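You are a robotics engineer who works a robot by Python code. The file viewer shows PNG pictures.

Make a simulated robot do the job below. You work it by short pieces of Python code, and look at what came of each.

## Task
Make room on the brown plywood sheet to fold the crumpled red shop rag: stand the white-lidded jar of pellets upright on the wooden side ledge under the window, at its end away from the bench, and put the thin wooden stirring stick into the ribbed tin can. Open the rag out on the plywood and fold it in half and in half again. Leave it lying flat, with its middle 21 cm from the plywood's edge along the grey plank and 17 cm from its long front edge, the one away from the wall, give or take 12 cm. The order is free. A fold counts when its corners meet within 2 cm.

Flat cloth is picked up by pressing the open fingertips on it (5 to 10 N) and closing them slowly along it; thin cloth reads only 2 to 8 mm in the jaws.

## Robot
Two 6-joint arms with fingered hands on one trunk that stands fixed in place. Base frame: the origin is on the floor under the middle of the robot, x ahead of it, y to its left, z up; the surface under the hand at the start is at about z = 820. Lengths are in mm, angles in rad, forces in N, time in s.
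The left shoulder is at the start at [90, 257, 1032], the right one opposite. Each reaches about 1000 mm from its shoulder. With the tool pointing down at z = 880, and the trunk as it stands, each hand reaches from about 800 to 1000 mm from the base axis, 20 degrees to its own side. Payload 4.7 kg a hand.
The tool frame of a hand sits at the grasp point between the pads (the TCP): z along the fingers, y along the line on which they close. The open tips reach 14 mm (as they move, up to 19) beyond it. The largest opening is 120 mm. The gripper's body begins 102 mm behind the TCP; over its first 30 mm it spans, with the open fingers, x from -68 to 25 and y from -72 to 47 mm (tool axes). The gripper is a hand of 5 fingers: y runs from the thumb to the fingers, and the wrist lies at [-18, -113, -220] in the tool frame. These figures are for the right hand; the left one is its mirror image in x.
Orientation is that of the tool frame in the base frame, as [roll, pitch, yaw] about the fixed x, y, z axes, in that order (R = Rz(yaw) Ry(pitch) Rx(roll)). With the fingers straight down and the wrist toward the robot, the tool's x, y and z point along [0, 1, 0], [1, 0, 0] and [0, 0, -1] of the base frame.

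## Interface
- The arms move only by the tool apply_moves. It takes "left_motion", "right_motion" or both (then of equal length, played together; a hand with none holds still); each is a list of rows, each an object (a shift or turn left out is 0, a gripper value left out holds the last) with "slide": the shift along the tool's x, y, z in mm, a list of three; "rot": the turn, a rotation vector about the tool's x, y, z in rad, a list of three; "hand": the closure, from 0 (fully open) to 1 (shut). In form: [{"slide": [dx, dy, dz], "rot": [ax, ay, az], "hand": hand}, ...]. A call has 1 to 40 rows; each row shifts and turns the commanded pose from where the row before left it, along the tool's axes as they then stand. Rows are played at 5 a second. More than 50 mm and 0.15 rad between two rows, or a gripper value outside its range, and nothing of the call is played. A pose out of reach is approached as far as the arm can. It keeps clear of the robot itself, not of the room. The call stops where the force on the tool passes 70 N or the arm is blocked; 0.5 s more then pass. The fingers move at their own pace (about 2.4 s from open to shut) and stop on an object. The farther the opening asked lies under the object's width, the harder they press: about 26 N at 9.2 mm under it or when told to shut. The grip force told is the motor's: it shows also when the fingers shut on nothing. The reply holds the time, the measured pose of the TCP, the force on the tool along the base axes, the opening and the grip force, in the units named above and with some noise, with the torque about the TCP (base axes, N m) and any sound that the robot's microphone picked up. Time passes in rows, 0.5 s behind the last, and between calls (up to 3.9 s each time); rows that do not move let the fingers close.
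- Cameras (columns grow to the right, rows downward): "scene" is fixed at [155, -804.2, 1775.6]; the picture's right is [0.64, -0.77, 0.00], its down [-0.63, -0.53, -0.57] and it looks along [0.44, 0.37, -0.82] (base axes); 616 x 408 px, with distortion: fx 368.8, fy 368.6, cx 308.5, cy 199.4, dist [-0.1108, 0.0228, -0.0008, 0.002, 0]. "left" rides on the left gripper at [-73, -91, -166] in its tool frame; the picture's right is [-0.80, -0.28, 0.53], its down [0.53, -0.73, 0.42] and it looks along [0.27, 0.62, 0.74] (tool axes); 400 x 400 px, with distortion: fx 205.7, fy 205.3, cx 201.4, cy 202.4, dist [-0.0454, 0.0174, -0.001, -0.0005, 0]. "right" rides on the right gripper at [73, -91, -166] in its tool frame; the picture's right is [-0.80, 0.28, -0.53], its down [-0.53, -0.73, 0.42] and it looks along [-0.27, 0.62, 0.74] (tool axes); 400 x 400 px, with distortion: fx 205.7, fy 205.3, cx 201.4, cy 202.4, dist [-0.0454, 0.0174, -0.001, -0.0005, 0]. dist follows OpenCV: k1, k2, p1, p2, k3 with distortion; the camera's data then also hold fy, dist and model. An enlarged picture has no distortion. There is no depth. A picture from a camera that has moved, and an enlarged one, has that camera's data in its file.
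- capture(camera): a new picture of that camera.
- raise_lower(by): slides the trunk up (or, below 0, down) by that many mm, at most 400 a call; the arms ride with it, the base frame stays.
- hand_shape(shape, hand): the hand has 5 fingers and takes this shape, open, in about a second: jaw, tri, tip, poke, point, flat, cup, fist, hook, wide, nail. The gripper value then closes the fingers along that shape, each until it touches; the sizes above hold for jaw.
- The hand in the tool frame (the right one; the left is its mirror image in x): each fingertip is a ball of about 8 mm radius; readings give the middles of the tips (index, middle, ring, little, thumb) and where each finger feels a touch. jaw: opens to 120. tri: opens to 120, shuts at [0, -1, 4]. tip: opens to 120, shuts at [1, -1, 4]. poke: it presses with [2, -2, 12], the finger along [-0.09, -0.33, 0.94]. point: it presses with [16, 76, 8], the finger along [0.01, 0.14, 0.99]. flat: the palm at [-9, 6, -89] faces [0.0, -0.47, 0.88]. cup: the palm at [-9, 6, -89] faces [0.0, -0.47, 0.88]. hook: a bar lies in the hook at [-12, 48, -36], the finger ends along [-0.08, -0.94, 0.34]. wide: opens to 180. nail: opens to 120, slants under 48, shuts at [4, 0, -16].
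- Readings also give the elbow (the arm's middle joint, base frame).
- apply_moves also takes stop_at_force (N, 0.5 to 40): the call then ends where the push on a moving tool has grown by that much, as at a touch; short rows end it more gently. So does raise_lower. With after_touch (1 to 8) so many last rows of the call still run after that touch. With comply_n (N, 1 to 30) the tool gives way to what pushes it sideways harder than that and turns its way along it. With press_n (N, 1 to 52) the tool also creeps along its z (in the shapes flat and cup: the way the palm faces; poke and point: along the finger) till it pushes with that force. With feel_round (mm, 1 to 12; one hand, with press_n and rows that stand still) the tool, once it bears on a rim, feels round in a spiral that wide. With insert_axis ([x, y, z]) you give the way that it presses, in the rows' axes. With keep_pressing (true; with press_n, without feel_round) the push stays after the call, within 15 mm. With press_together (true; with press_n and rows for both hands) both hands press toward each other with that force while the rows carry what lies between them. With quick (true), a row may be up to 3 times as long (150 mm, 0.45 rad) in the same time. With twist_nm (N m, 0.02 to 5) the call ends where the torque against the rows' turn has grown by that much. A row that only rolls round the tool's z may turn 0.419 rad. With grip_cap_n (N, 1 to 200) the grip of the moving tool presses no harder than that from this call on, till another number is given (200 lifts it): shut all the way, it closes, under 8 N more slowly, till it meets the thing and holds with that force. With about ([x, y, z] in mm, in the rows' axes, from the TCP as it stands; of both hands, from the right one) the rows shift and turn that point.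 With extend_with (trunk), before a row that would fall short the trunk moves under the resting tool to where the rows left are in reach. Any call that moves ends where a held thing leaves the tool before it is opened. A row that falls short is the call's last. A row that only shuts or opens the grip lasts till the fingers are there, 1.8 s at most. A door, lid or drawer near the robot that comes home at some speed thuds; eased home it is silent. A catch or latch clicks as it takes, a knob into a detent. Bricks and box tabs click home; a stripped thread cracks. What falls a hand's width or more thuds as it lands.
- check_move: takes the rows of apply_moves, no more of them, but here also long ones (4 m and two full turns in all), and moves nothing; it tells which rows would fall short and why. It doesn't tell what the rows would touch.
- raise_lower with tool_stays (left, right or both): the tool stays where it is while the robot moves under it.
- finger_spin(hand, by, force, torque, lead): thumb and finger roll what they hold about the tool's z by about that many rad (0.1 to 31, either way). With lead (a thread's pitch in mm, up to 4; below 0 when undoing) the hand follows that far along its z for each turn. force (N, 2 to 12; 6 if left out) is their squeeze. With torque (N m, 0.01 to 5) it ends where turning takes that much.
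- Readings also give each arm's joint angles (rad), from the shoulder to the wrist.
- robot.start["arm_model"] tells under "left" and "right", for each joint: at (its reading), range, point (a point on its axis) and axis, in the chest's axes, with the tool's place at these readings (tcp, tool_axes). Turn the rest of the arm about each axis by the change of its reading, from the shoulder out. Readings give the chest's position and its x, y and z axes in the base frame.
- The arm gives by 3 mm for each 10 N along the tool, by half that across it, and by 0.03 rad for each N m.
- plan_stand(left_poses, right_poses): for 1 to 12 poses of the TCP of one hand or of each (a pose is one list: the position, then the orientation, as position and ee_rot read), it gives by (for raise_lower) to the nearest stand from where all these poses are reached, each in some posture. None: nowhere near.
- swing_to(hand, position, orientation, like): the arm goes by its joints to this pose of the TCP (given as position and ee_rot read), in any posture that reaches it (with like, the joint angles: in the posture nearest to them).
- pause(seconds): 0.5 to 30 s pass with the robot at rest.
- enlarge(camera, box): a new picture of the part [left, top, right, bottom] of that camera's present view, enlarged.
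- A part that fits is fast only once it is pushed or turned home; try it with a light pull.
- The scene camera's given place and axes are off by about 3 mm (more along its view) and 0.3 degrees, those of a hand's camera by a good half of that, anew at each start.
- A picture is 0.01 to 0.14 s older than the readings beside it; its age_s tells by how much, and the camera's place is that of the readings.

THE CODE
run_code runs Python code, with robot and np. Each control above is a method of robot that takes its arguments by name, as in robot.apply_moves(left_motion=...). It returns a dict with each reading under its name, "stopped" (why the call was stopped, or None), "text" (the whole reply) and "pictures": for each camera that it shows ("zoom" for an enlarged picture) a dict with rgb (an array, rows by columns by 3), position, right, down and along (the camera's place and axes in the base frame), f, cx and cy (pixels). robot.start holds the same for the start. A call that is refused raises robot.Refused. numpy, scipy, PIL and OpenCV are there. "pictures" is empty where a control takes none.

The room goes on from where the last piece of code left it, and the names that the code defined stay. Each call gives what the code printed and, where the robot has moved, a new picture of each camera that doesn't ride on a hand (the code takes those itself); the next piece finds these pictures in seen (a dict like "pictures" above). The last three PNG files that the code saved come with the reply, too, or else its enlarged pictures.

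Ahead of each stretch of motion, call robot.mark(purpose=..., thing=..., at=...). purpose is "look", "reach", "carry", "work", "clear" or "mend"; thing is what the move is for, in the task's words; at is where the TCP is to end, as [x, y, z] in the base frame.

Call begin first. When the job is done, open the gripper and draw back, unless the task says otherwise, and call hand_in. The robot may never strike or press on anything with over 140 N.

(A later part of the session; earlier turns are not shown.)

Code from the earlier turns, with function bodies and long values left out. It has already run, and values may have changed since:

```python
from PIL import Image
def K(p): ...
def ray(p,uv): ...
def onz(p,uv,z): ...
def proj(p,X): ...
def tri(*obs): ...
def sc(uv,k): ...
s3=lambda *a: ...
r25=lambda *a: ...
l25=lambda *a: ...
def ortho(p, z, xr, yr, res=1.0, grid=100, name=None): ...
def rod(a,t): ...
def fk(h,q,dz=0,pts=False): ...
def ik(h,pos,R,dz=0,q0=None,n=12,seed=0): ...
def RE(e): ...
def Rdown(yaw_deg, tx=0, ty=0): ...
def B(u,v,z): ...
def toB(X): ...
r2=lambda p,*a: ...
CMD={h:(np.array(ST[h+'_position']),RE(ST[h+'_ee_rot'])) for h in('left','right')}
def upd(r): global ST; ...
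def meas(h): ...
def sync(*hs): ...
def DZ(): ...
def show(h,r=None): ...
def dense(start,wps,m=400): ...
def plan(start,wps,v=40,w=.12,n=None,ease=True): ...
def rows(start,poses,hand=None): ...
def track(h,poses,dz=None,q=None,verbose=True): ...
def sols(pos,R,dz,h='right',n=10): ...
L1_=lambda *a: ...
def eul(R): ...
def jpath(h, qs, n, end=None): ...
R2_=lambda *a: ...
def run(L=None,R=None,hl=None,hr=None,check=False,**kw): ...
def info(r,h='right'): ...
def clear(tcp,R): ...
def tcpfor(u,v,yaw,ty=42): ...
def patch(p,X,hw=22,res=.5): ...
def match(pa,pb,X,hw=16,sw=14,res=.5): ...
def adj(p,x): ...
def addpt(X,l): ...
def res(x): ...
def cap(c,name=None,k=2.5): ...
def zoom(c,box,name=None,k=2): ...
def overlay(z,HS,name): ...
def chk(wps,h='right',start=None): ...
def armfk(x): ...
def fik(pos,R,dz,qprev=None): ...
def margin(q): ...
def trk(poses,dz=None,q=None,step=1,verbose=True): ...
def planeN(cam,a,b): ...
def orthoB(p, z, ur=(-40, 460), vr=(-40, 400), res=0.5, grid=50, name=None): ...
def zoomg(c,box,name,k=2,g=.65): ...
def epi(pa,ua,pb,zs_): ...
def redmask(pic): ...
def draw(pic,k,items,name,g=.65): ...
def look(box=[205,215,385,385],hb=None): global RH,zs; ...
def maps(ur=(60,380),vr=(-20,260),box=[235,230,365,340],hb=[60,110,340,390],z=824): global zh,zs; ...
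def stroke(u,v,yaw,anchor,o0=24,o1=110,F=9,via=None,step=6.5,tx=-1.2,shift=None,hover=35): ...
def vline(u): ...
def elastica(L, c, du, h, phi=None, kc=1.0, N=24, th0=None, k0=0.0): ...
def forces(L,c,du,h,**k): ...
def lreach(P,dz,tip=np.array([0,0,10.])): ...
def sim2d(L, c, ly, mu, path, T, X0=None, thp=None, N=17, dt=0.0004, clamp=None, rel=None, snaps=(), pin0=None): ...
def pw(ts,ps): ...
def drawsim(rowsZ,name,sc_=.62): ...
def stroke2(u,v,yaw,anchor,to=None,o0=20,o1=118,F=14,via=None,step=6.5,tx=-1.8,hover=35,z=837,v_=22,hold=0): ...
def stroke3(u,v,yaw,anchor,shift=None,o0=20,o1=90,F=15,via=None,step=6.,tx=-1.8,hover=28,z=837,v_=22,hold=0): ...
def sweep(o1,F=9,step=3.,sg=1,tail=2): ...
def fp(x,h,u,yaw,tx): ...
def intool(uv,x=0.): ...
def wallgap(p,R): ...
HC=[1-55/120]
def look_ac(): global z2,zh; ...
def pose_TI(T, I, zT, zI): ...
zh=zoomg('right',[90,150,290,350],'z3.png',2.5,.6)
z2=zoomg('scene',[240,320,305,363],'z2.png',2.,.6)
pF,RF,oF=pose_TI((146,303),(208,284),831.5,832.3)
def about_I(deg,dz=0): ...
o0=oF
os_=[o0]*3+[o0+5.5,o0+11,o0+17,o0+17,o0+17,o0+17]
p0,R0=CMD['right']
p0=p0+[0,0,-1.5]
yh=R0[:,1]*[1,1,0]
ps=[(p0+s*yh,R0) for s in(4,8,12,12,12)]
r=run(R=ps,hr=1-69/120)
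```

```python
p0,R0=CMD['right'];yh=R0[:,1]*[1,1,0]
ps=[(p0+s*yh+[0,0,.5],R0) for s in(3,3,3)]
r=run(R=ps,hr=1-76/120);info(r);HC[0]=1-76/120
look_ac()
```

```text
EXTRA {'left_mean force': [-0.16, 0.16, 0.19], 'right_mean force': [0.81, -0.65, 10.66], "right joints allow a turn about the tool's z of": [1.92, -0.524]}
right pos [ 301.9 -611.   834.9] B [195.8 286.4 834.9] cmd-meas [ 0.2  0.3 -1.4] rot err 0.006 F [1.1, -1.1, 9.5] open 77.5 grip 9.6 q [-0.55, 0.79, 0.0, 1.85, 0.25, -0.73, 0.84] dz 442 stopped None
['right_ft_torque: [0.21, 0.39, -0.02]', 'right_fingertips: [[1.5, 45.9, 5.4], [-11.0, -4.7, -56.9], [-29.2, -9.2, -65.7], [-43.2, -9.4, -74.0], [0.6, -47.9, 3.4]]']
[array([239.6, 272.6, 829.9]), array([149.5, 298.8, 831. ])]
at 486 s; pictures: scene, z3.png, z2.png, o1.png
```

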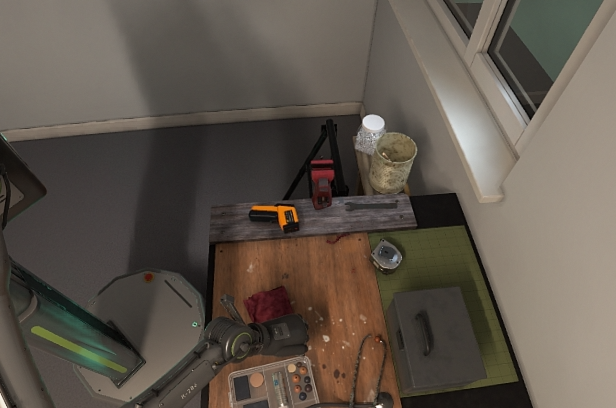

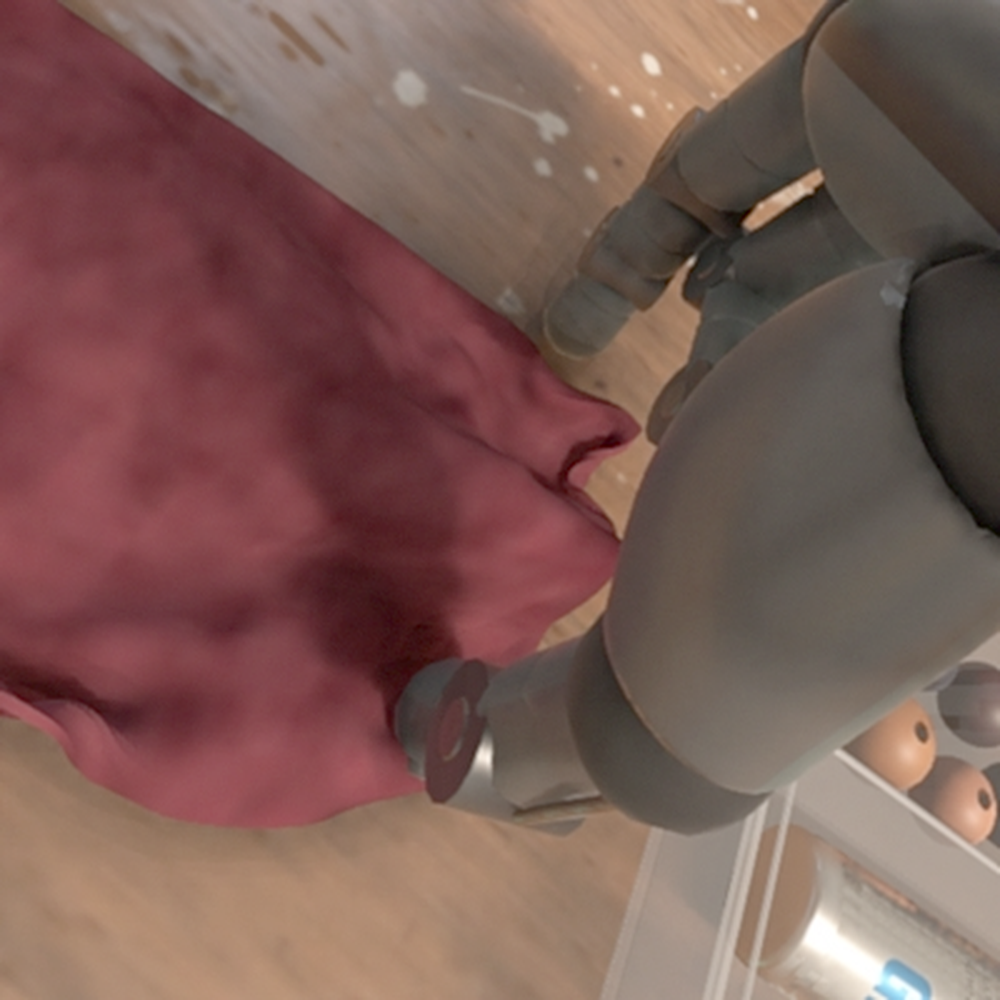

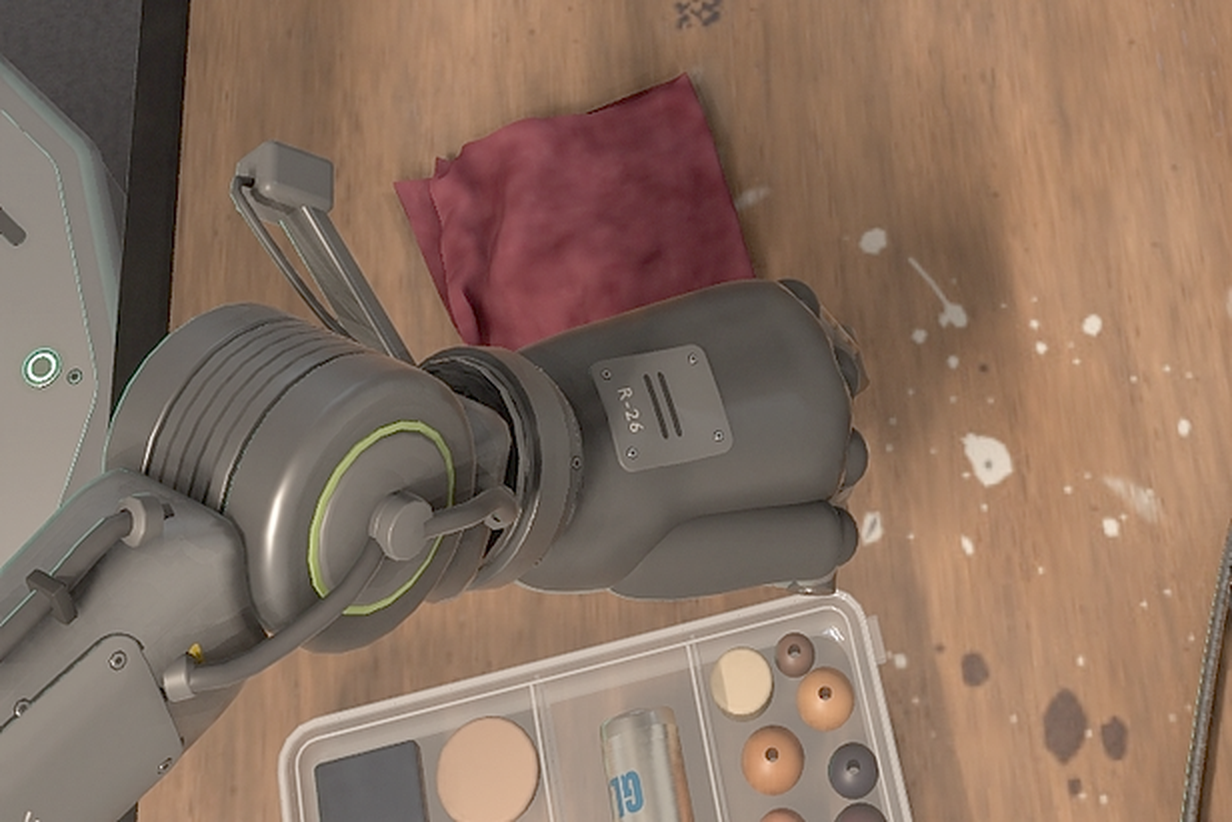

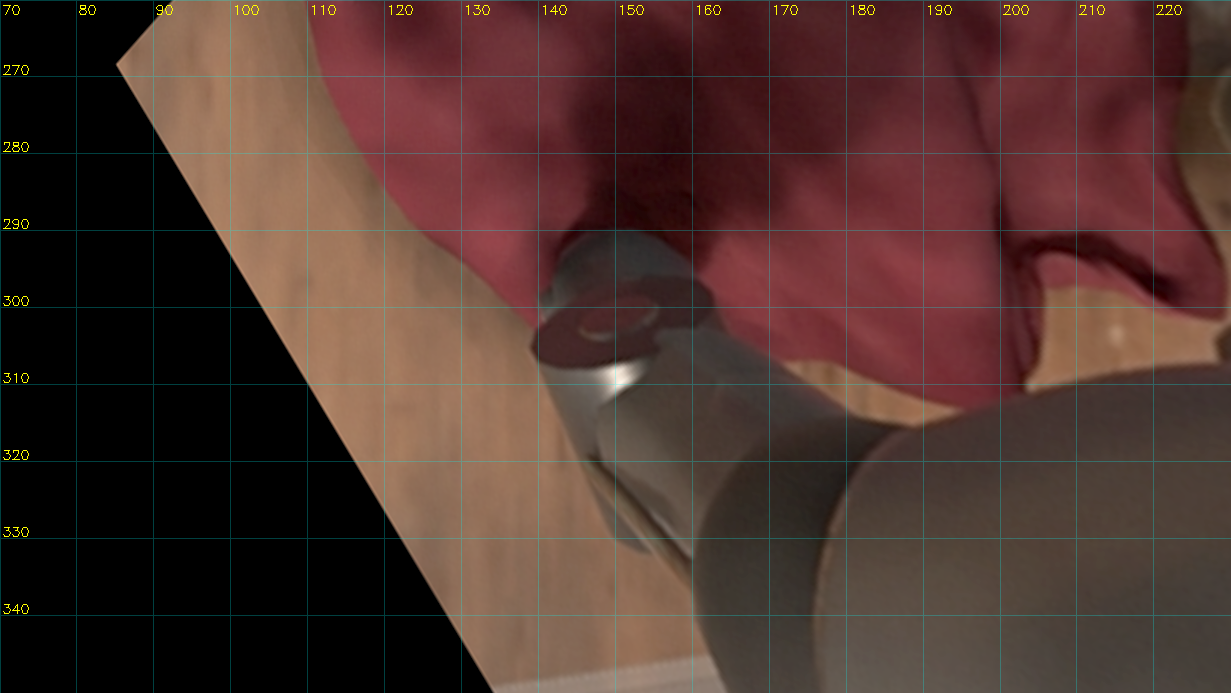

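```python
p0,R0=CMD['right']
path=plan((p0,R0),[(p0+[0,0,40],R0),(B(180,250,895),Rdown(-33))],v=24)
r=run(R=path,hr=[None]*3+[1-46/120]*(len(path)-3));sync('right')
def look_end():
    global zh,z2
    zh=zoomg('right',[90,150,290,350],'z3.png',2.5,.6)
    z2=zoomg('scene',[245,320,310,363],'z2.png',2.,.6)
    Image.fromarray(np.hstack([orthoB(p,825,(90,260),(230,350),res=.25,grid=10) for p in (zh,z2)])).save('o1.png')
look_end()
```

```text
EXTRA {"right joints allow a turn about the tool's z of": [1.222, -2.967]}
right pos [ 318.3 -574.1  893.2] B [181.3 248.8 893.2] cmd-meas [-1.8  0.   1.8] rot err 0.009 F [-0.2, -0.5, 0.3] open 42.5 grip 0.9 q [-0.55, 0.82, 0.0, 2.08, 0.19, -0.99, 1.0] dz 440 stopped None
at 488 s; pictures: scene, z3.png, z2.png, o1.png
```

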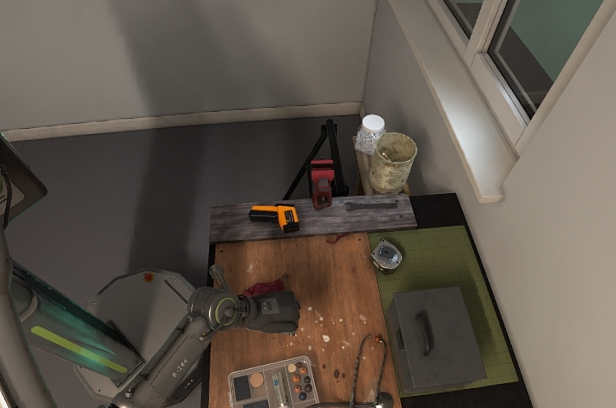

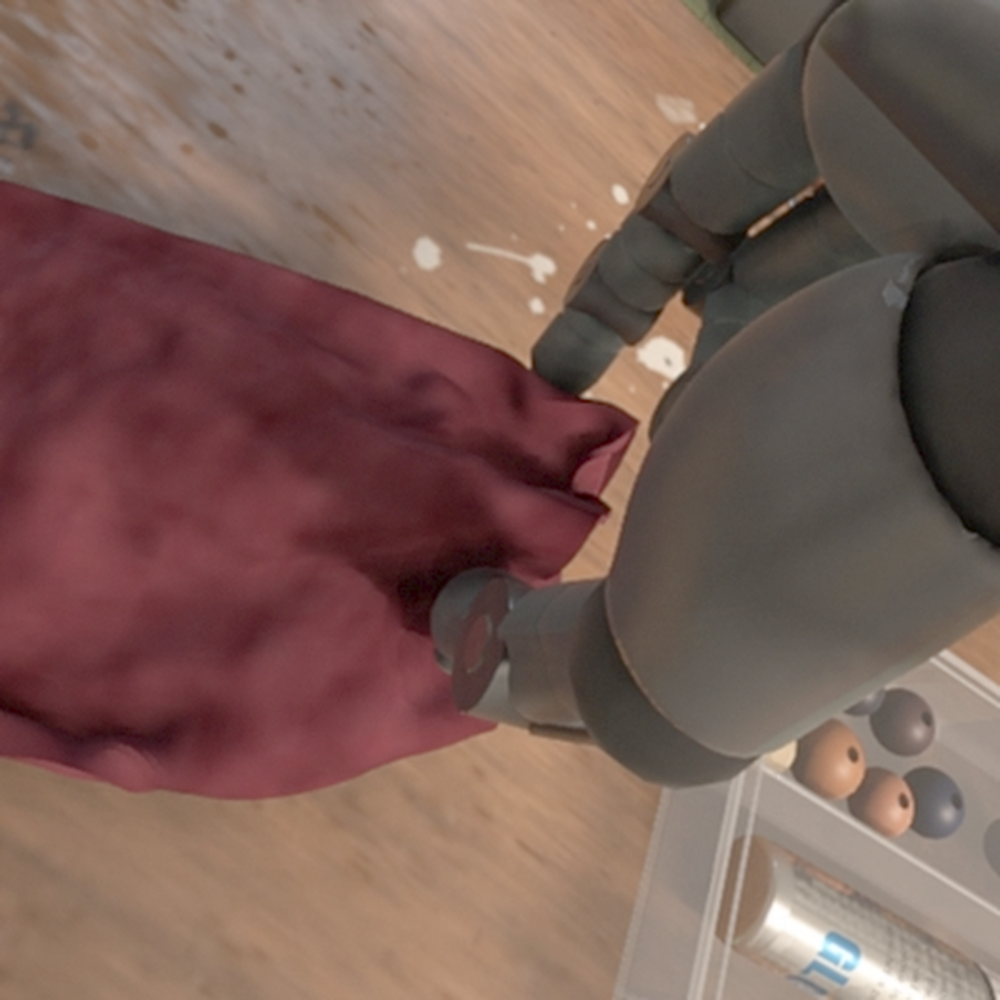

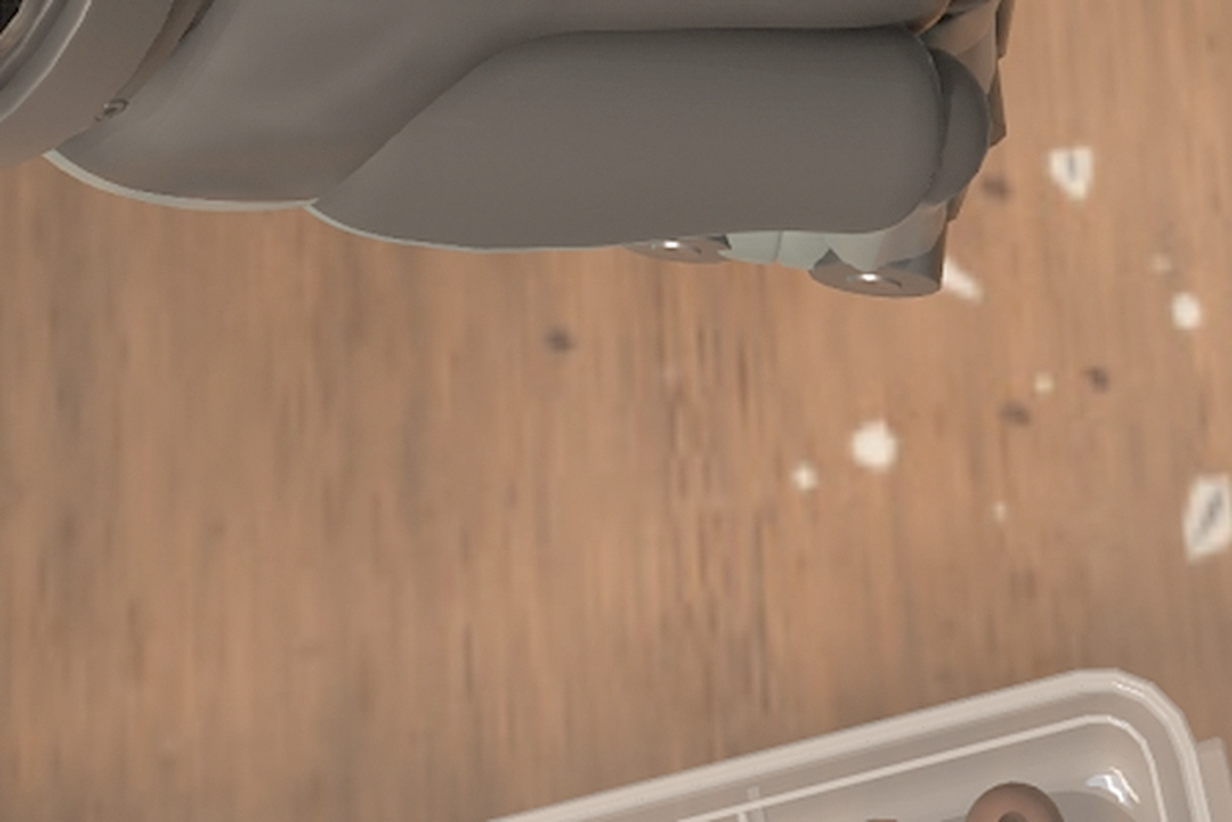

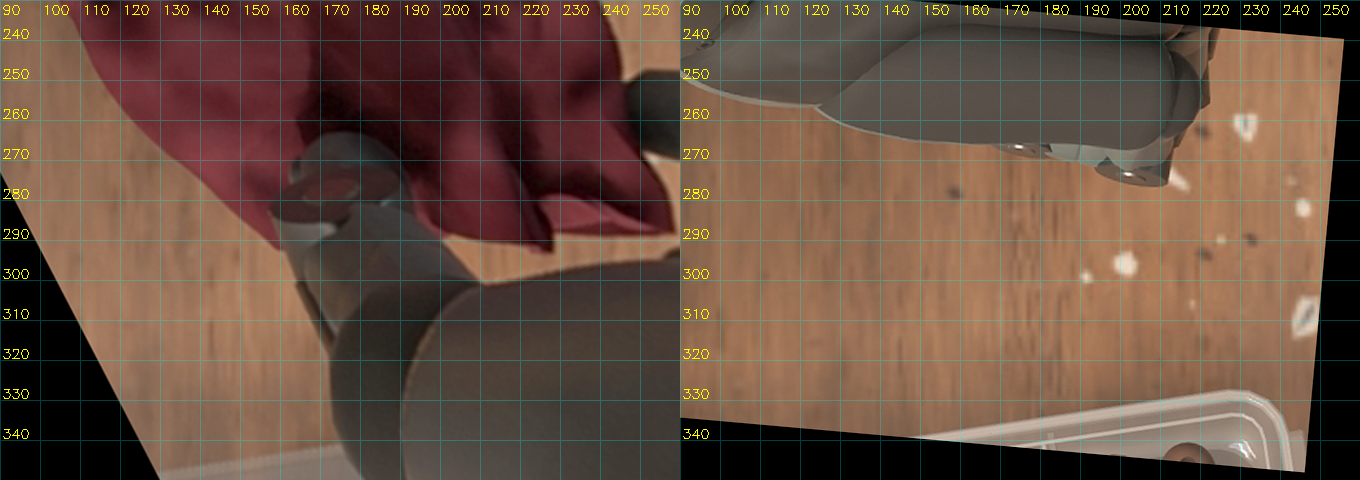

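```python
robot.mark(purpose='mend',thing='red shop rag',at=[float(x) for x in B(178,262,843)])
R=Rdown(-31);P=B(178,262,843)
a=plan(CMD['right'],[(P,R)],v=20)
r=run(R=a+[(P,R)]*4,hr=[None]*len(a)+[1-105/120]*4)
r=run(R=plan((P,R),[(P+[0,0,35],R),(B(176,222,895),R)],v=24));sync('right')
look_end()
```

```text
EXTRA {'left_mean force': [0.08, 0.0, -0.18], 'right_mean force': [0.02, -0.06, 0.43], "right joints allow a turn about the tool's z of": [1.571, -3.142]}
right pos [ 306.6 -581.4  843.1] B [178.2 262.2 843.1] cmd-meas [ 0.   0.3 -0.1] rot err 0.003 F [-0.5, 0.4, 0.1] open 104.5 grip 0.0 q [-0.55, 0.74, 0.0, 1.94, 0.19, -0.84, 0.88] dz 440 stopped None
EXTRA {"right joints allow a turn about the tool's z of": [1.222, -2.793]}
right pos [ 331.4 -551.2  893.6] B [174.4 223.3 893.6] cmd-meas [ 2.1 -0.2  1.4] rot err 0.003 F [-0.3, 0.7, 0.4] open 104.5 grip 0.1 q [-0.51, 0.77, 0.0, 2.1, 0.2, -1.03, 0.92] dz 440 stopped None
at 492 s; pictures: scene, z3.png, z2.png, o1.png
```

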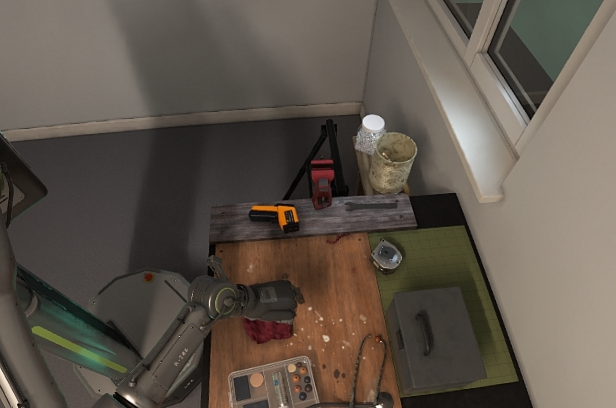

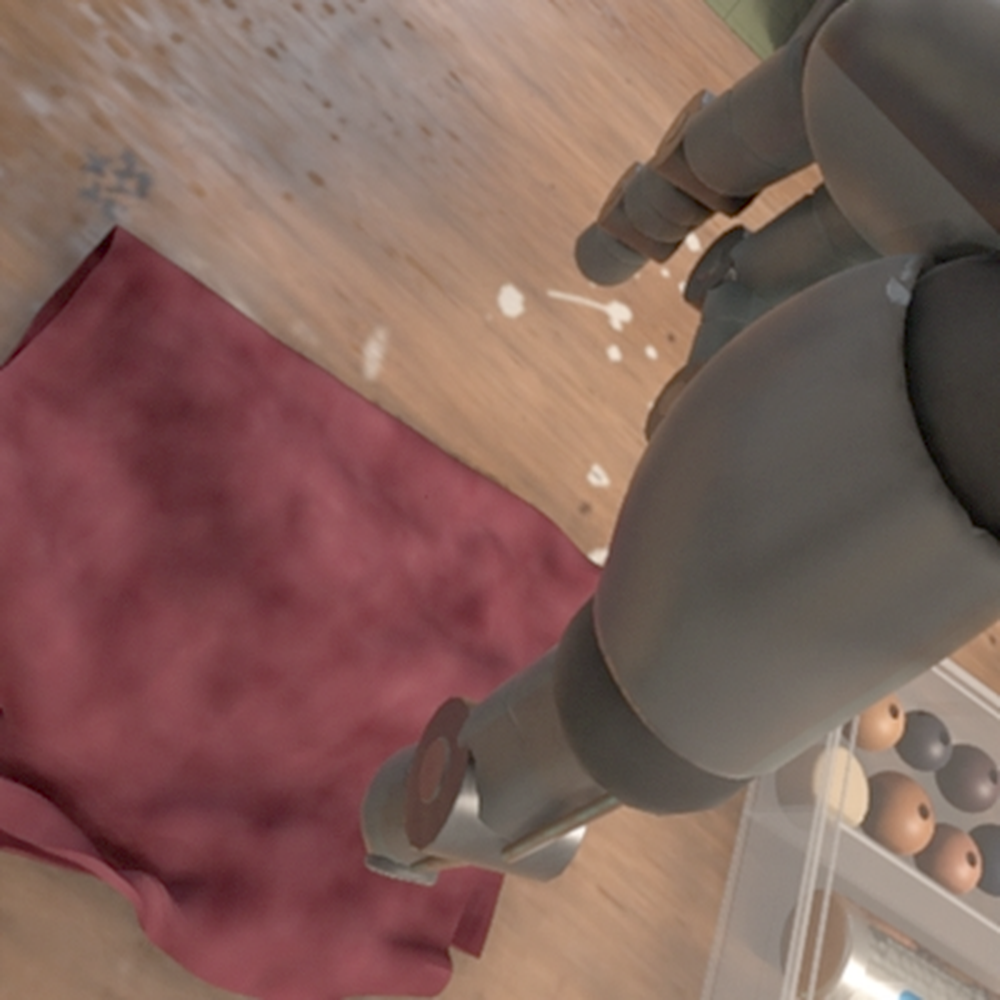

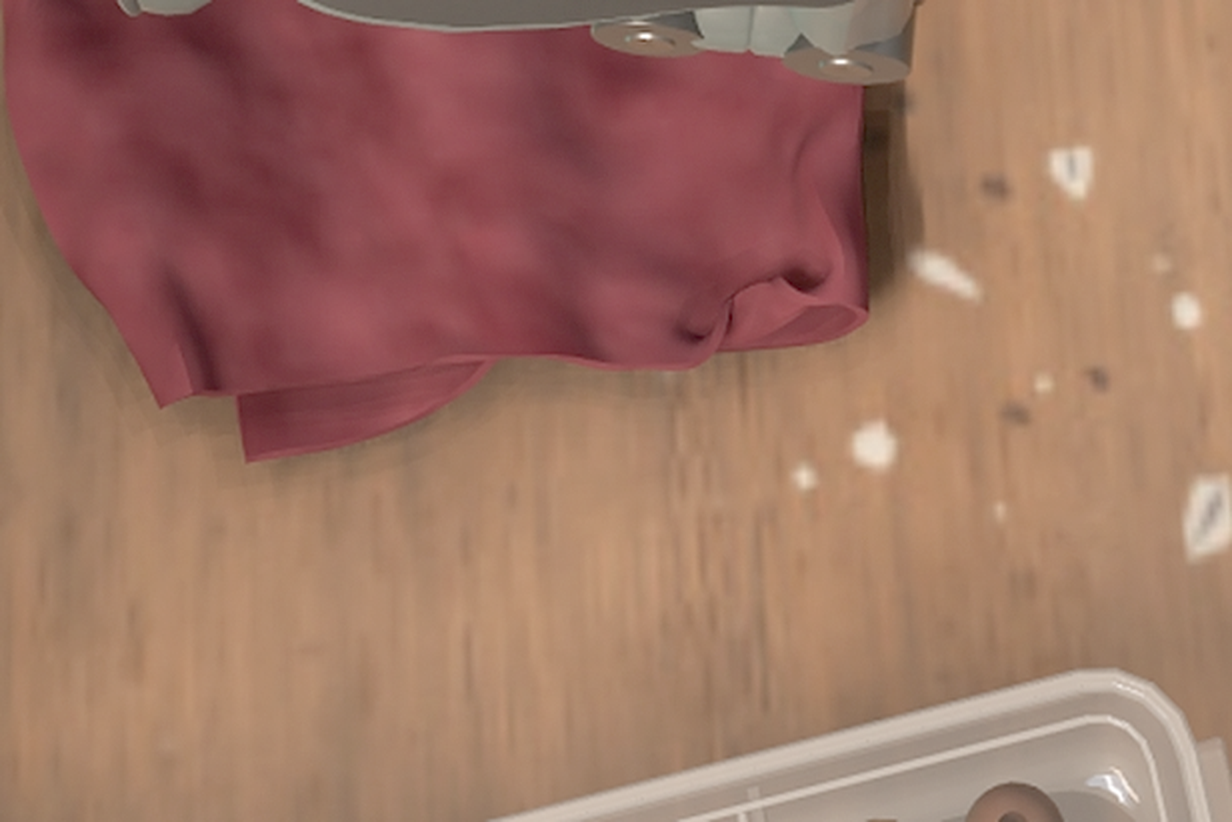

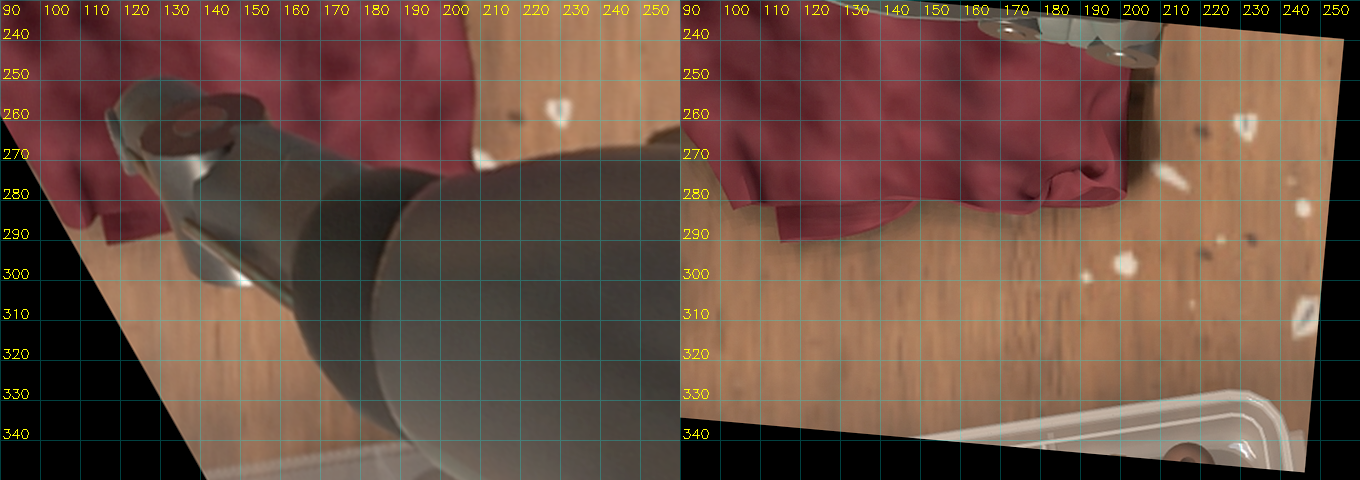

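```python
zw=zoomg('right',[0,110,290,400],'z3.png',2.5,.6)
zs=zoomg('scene',[215,275,335,385],'z1.png',2.,.6)
Image.fromarray(np.hstack([orthoB(p,825,(30,250),(90,330),res=.35,grid=20) for p in (zw,zs)])).save('o1.png')
for nm,a,b in [('C',(480,957),(246,462)),('A?',(438,996),(160,407)),('crest',(451,960),(190,395))]:
    X,e=tri((zh,np.array(a)/2.5),(z2,np.array(b)/2));print(nm,toB(X).round(1),e)
```

```text
C [116.  290.8 827. ] [0.6, 0.6]
A? [104.8 283.8 831.8] [0.6, 0.6]
crest [110.  282.5 833.2] [1.6, 1.6]
at 492 s; pictures: z3.png, z1.png, o1.png
```

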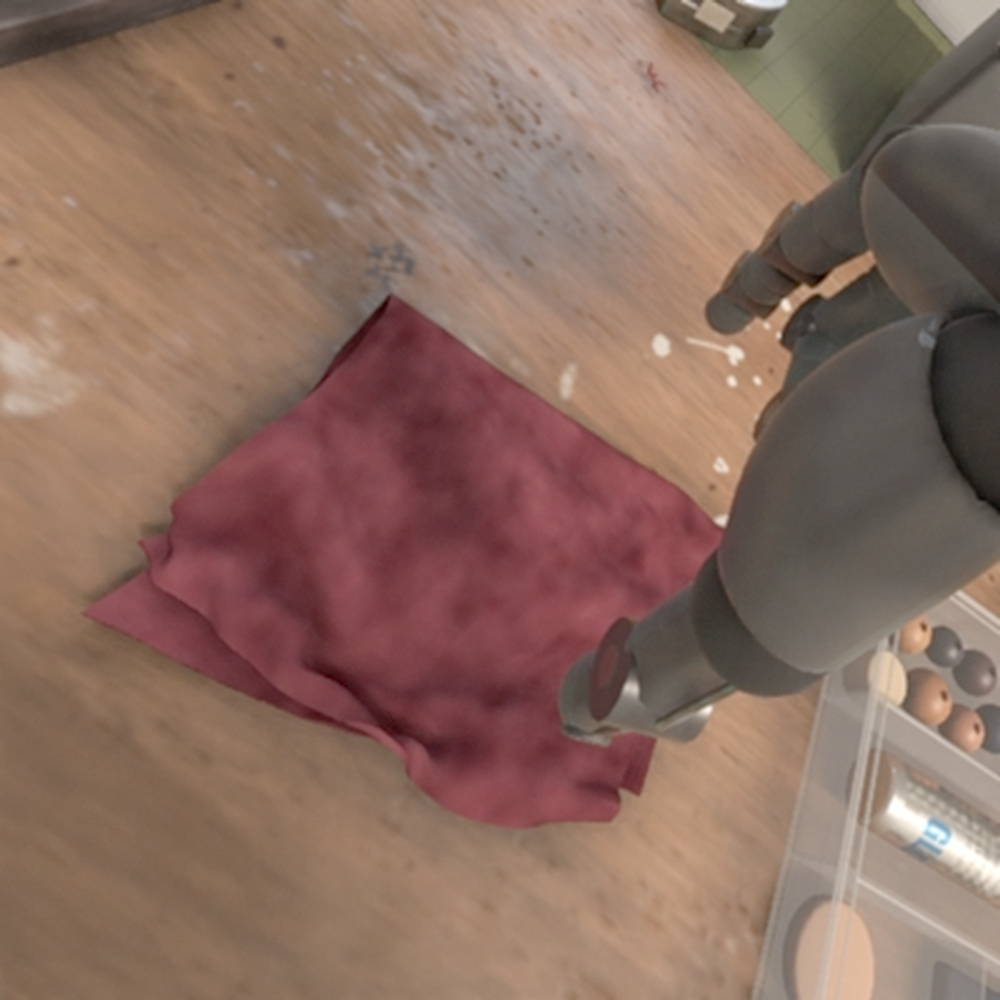

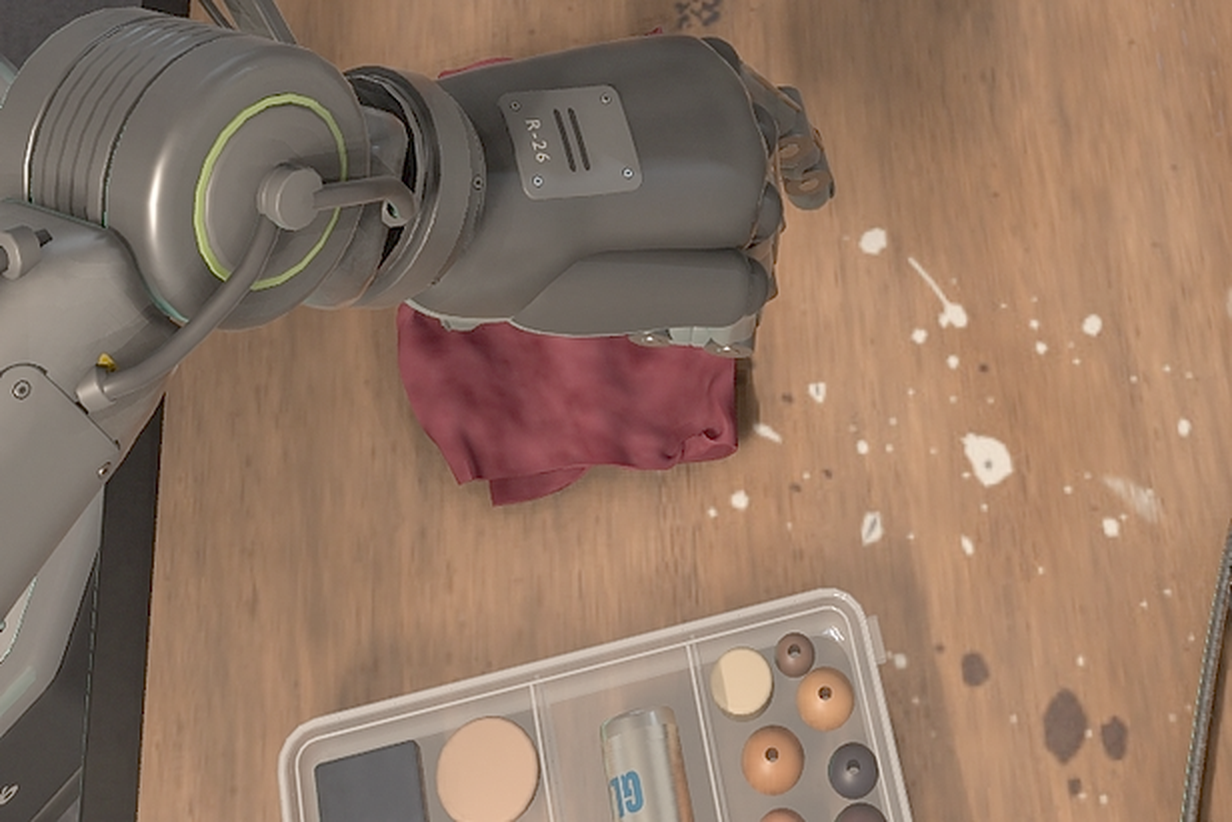

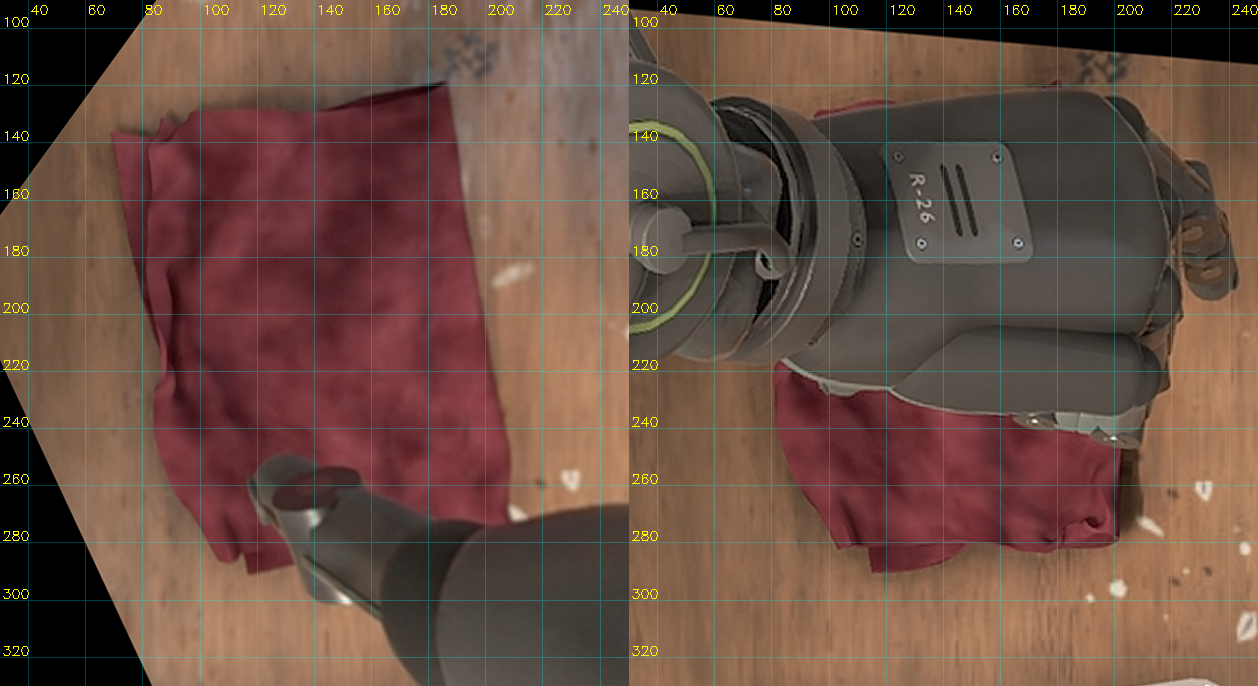

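```python
r=upd(robot.hand_shape(shape='jaw',hand='right'))
def jawpose(T,F,zT,tx):
    T=np.array(T,float);d=np.array(F,float)-T;L=np.linalg.norm(d);o=L-17
    yaw=-45-np.degrees(np.arctan2(d[1],d[0]));t=np.array([0.2,-(o/2+8.8),3.5])
    R=Rdown(yaw,tx=tx);return (B(T[0],T[1],zT)-R@t,R),o
T_,F_=(122,277.5),(187,259)
(pa,Ra),oo=jawpose(T_,F_,862,-13);(pb,Rb),_=jawpose(T_,F_,833,-13)
robot.mark(purpose='mend',thing='red shop rag',at=[float(x) for x in B(165,265,836)])
path=plan(CMD['right'],[(pa,Ra)],n=9)
if run(R=path,check=True):
    r=run(R=path,hr=1-oo/120);print(oo)
    r=run(R=plan(CMD['right'],[(pb,Rb)],v=14))
    ps=[jawpose(T_,F_,832,tx)[0] for tx in(-13,-10,-6,-3,-1.3,-1.3)]
    r=run(R=ps,press_n=5);info(r)
    look_ac()
```

```text
every row is in reach
EXTRA {"right joints allow a turn about the tool's z of": [1.745, -0.524]}
right pos [ 286.3 -568.3  874.8] B [154.6 267.3 874.8] cmd-meas [-2.  -0.1 -1.7] rot err 0.006 F [-0.5, 0.9, 0.6] open 50.7 grip 0.0 q [-0.69, 0.68, 0.0, 2.04, -0.17, -0.67, 1.08] dz 440 stopped None
50.58143236126325
EXTRA {"right joints allow a turn about the tool's z of": [1.92, -0.349]}
right pos [ 286.  -568.8  846.4] B [154.7 267.9 846.4] cmd-meas [-1.7  0.4 -2.3] rot err 0.006 F [-0.2, -0.5, 0.6] open 50.8 grip 0.0 q [-0.66, 0.63, 0.0, 1.96, -0.19, -0.6, 1.04] dz 440 stopped None
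EXTRA {"right joints allow a turn about the tool's z of": [1.571, -3.142]}
right pos [ 286.3 -569.6  838.7] B [155.5 268.2 838.7] cmd-meas [0. 0. 0.] rot err 0.000 F [0.0, 0.6, 1.5] open 50.9 grip 0.0 q [-0.6, 0.71, 0.0, 1.96, 0.14, -0.79, 0.86] dz 440 stopped None
['right_ft_torque: [-0.03, -0.01, -0.01]', 'right_fingertips: [[7.2, 34.1, 5.1], [-12.9, 34.1, 3.5], [-33.1, 35.4, 0.0], [-50.7, 37.4, -14.3], [-0.5, -34.0, 2.9]]']
[array([186.4, 252. , 834.2]), array([123. , 277.9, 835.2])]
at 498 s; pictures: scene, z3.png, z2.png, o1.png
```

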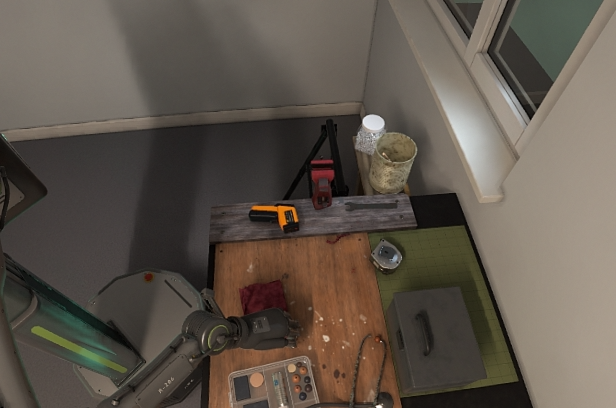

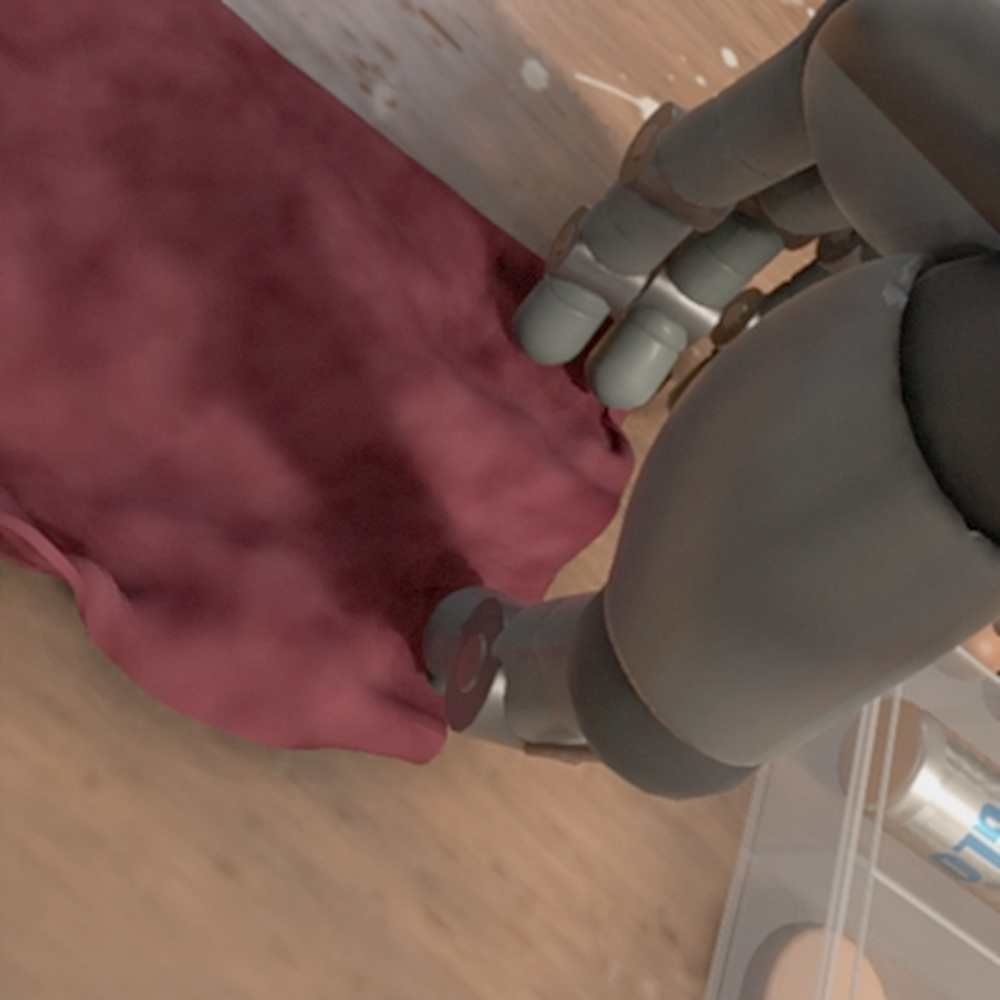

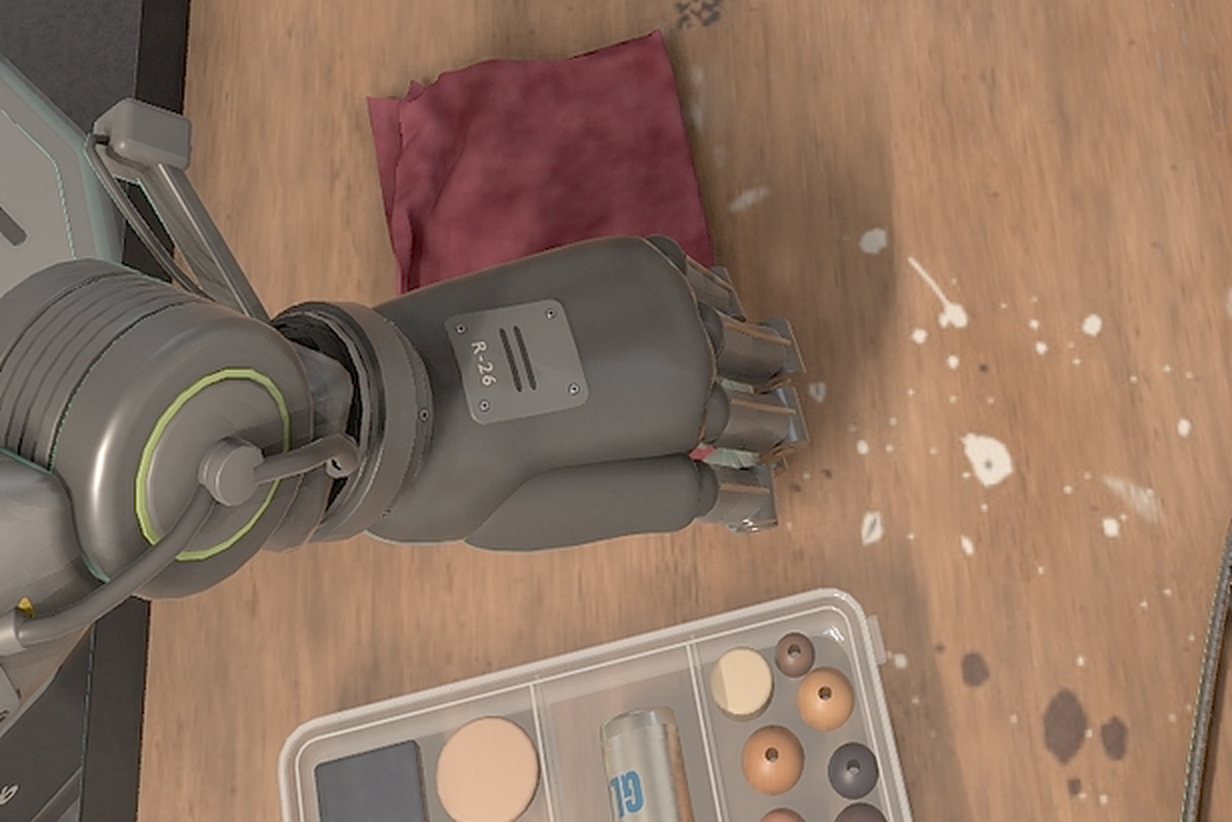

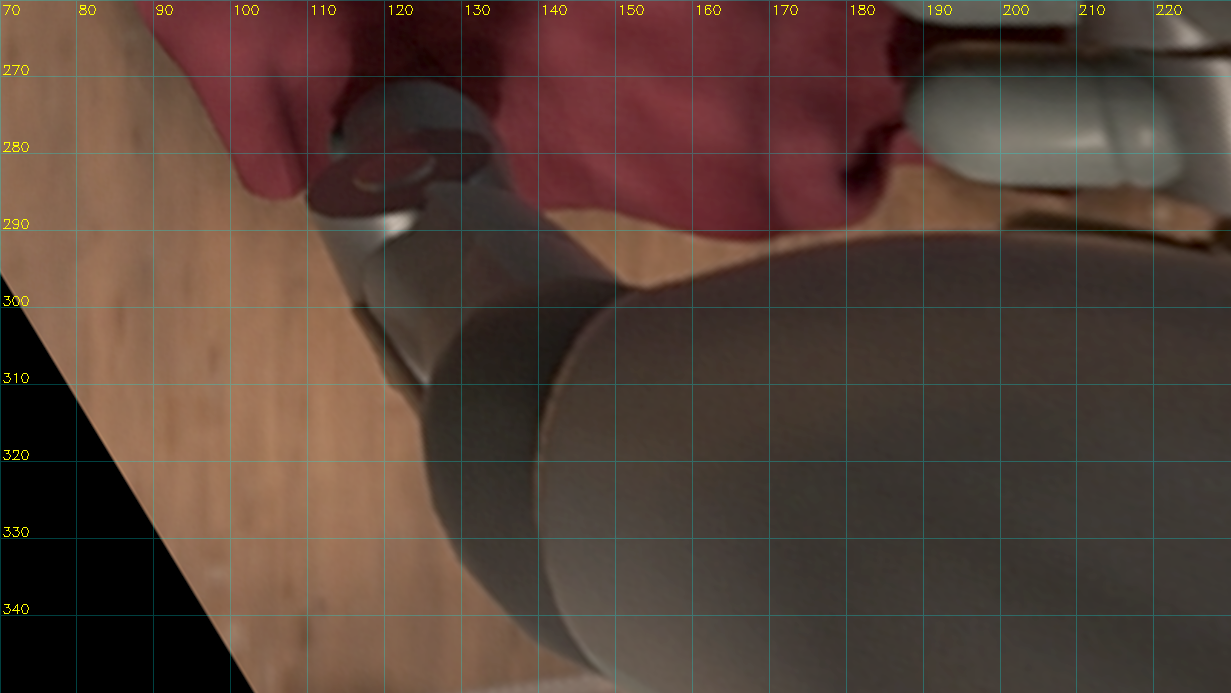

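```python
p0,R0=CMD['right']
r=run(R=[(p0,R0)]*4,press_n=9)
p0,R0=CMD['right'];yh=R0[:,1]*[1,1,0]
r=run(R=[(p0+s*yh,R0) for s in(4,8,12,12,12)],hr=1-(oo+24)/120);info(r);HC[0]=1-(oo+24)/120
look_ac()
```

```text
EXTRA {'left_mean force': [-0.21, 0.0, 0.05], 'right_mean force': [-0.39, -0.41, 5.57], "right joints allow a turn about the tool's z of": [1.745, -3.142]}
right pos [ 287.  -569.6  837.7] B [156.  267.7 837.7] cmd-meas [0. 0. 0.] rot err 0.000 F [-0.7, -0.1, 10.1] open 51.4 grip 0.0 q [-0.59, 0.71, 0.0, 1.95, 0.15, -0.79, 0.85] dz 440 stopped None
EXTRA {'left_mean force': [-0.17, 0.27, -0.01], 'right_mean force': [-0.87, 0.63, 8.25], "right joints allow a turn about the tool's z of": [1.745, -3.142]}
right pos [ 295.9 -576.1  835.2] B [166.9 266.  835.2] cmd-meas [1.6 0.6 2.5] rot err 0.003 F [-1.0, 0.8, 7.4] open 65.5 grip 3.3 q [-0.57, 0.72, 0.0, 1.93, 0.17, -0.79, 0.84] dz 440 stopped None
['right_ft_torque: [0.05, 0.1, -0.03]', 'right_fingertips: [[6.9, 42.6, 5.2], [-12.8, 44.4, 3.7], [-33.3, 42.0, -0.3], [-50.6, 43.0, -13.4], [-1.2, -38.6, 3.1]]']
[array([206.1, 247.7, 830.6]), array([130.1, 277.7, 831.5])]
at 501 s; pictures: scene, z3.png, z2.png, o1.png
```

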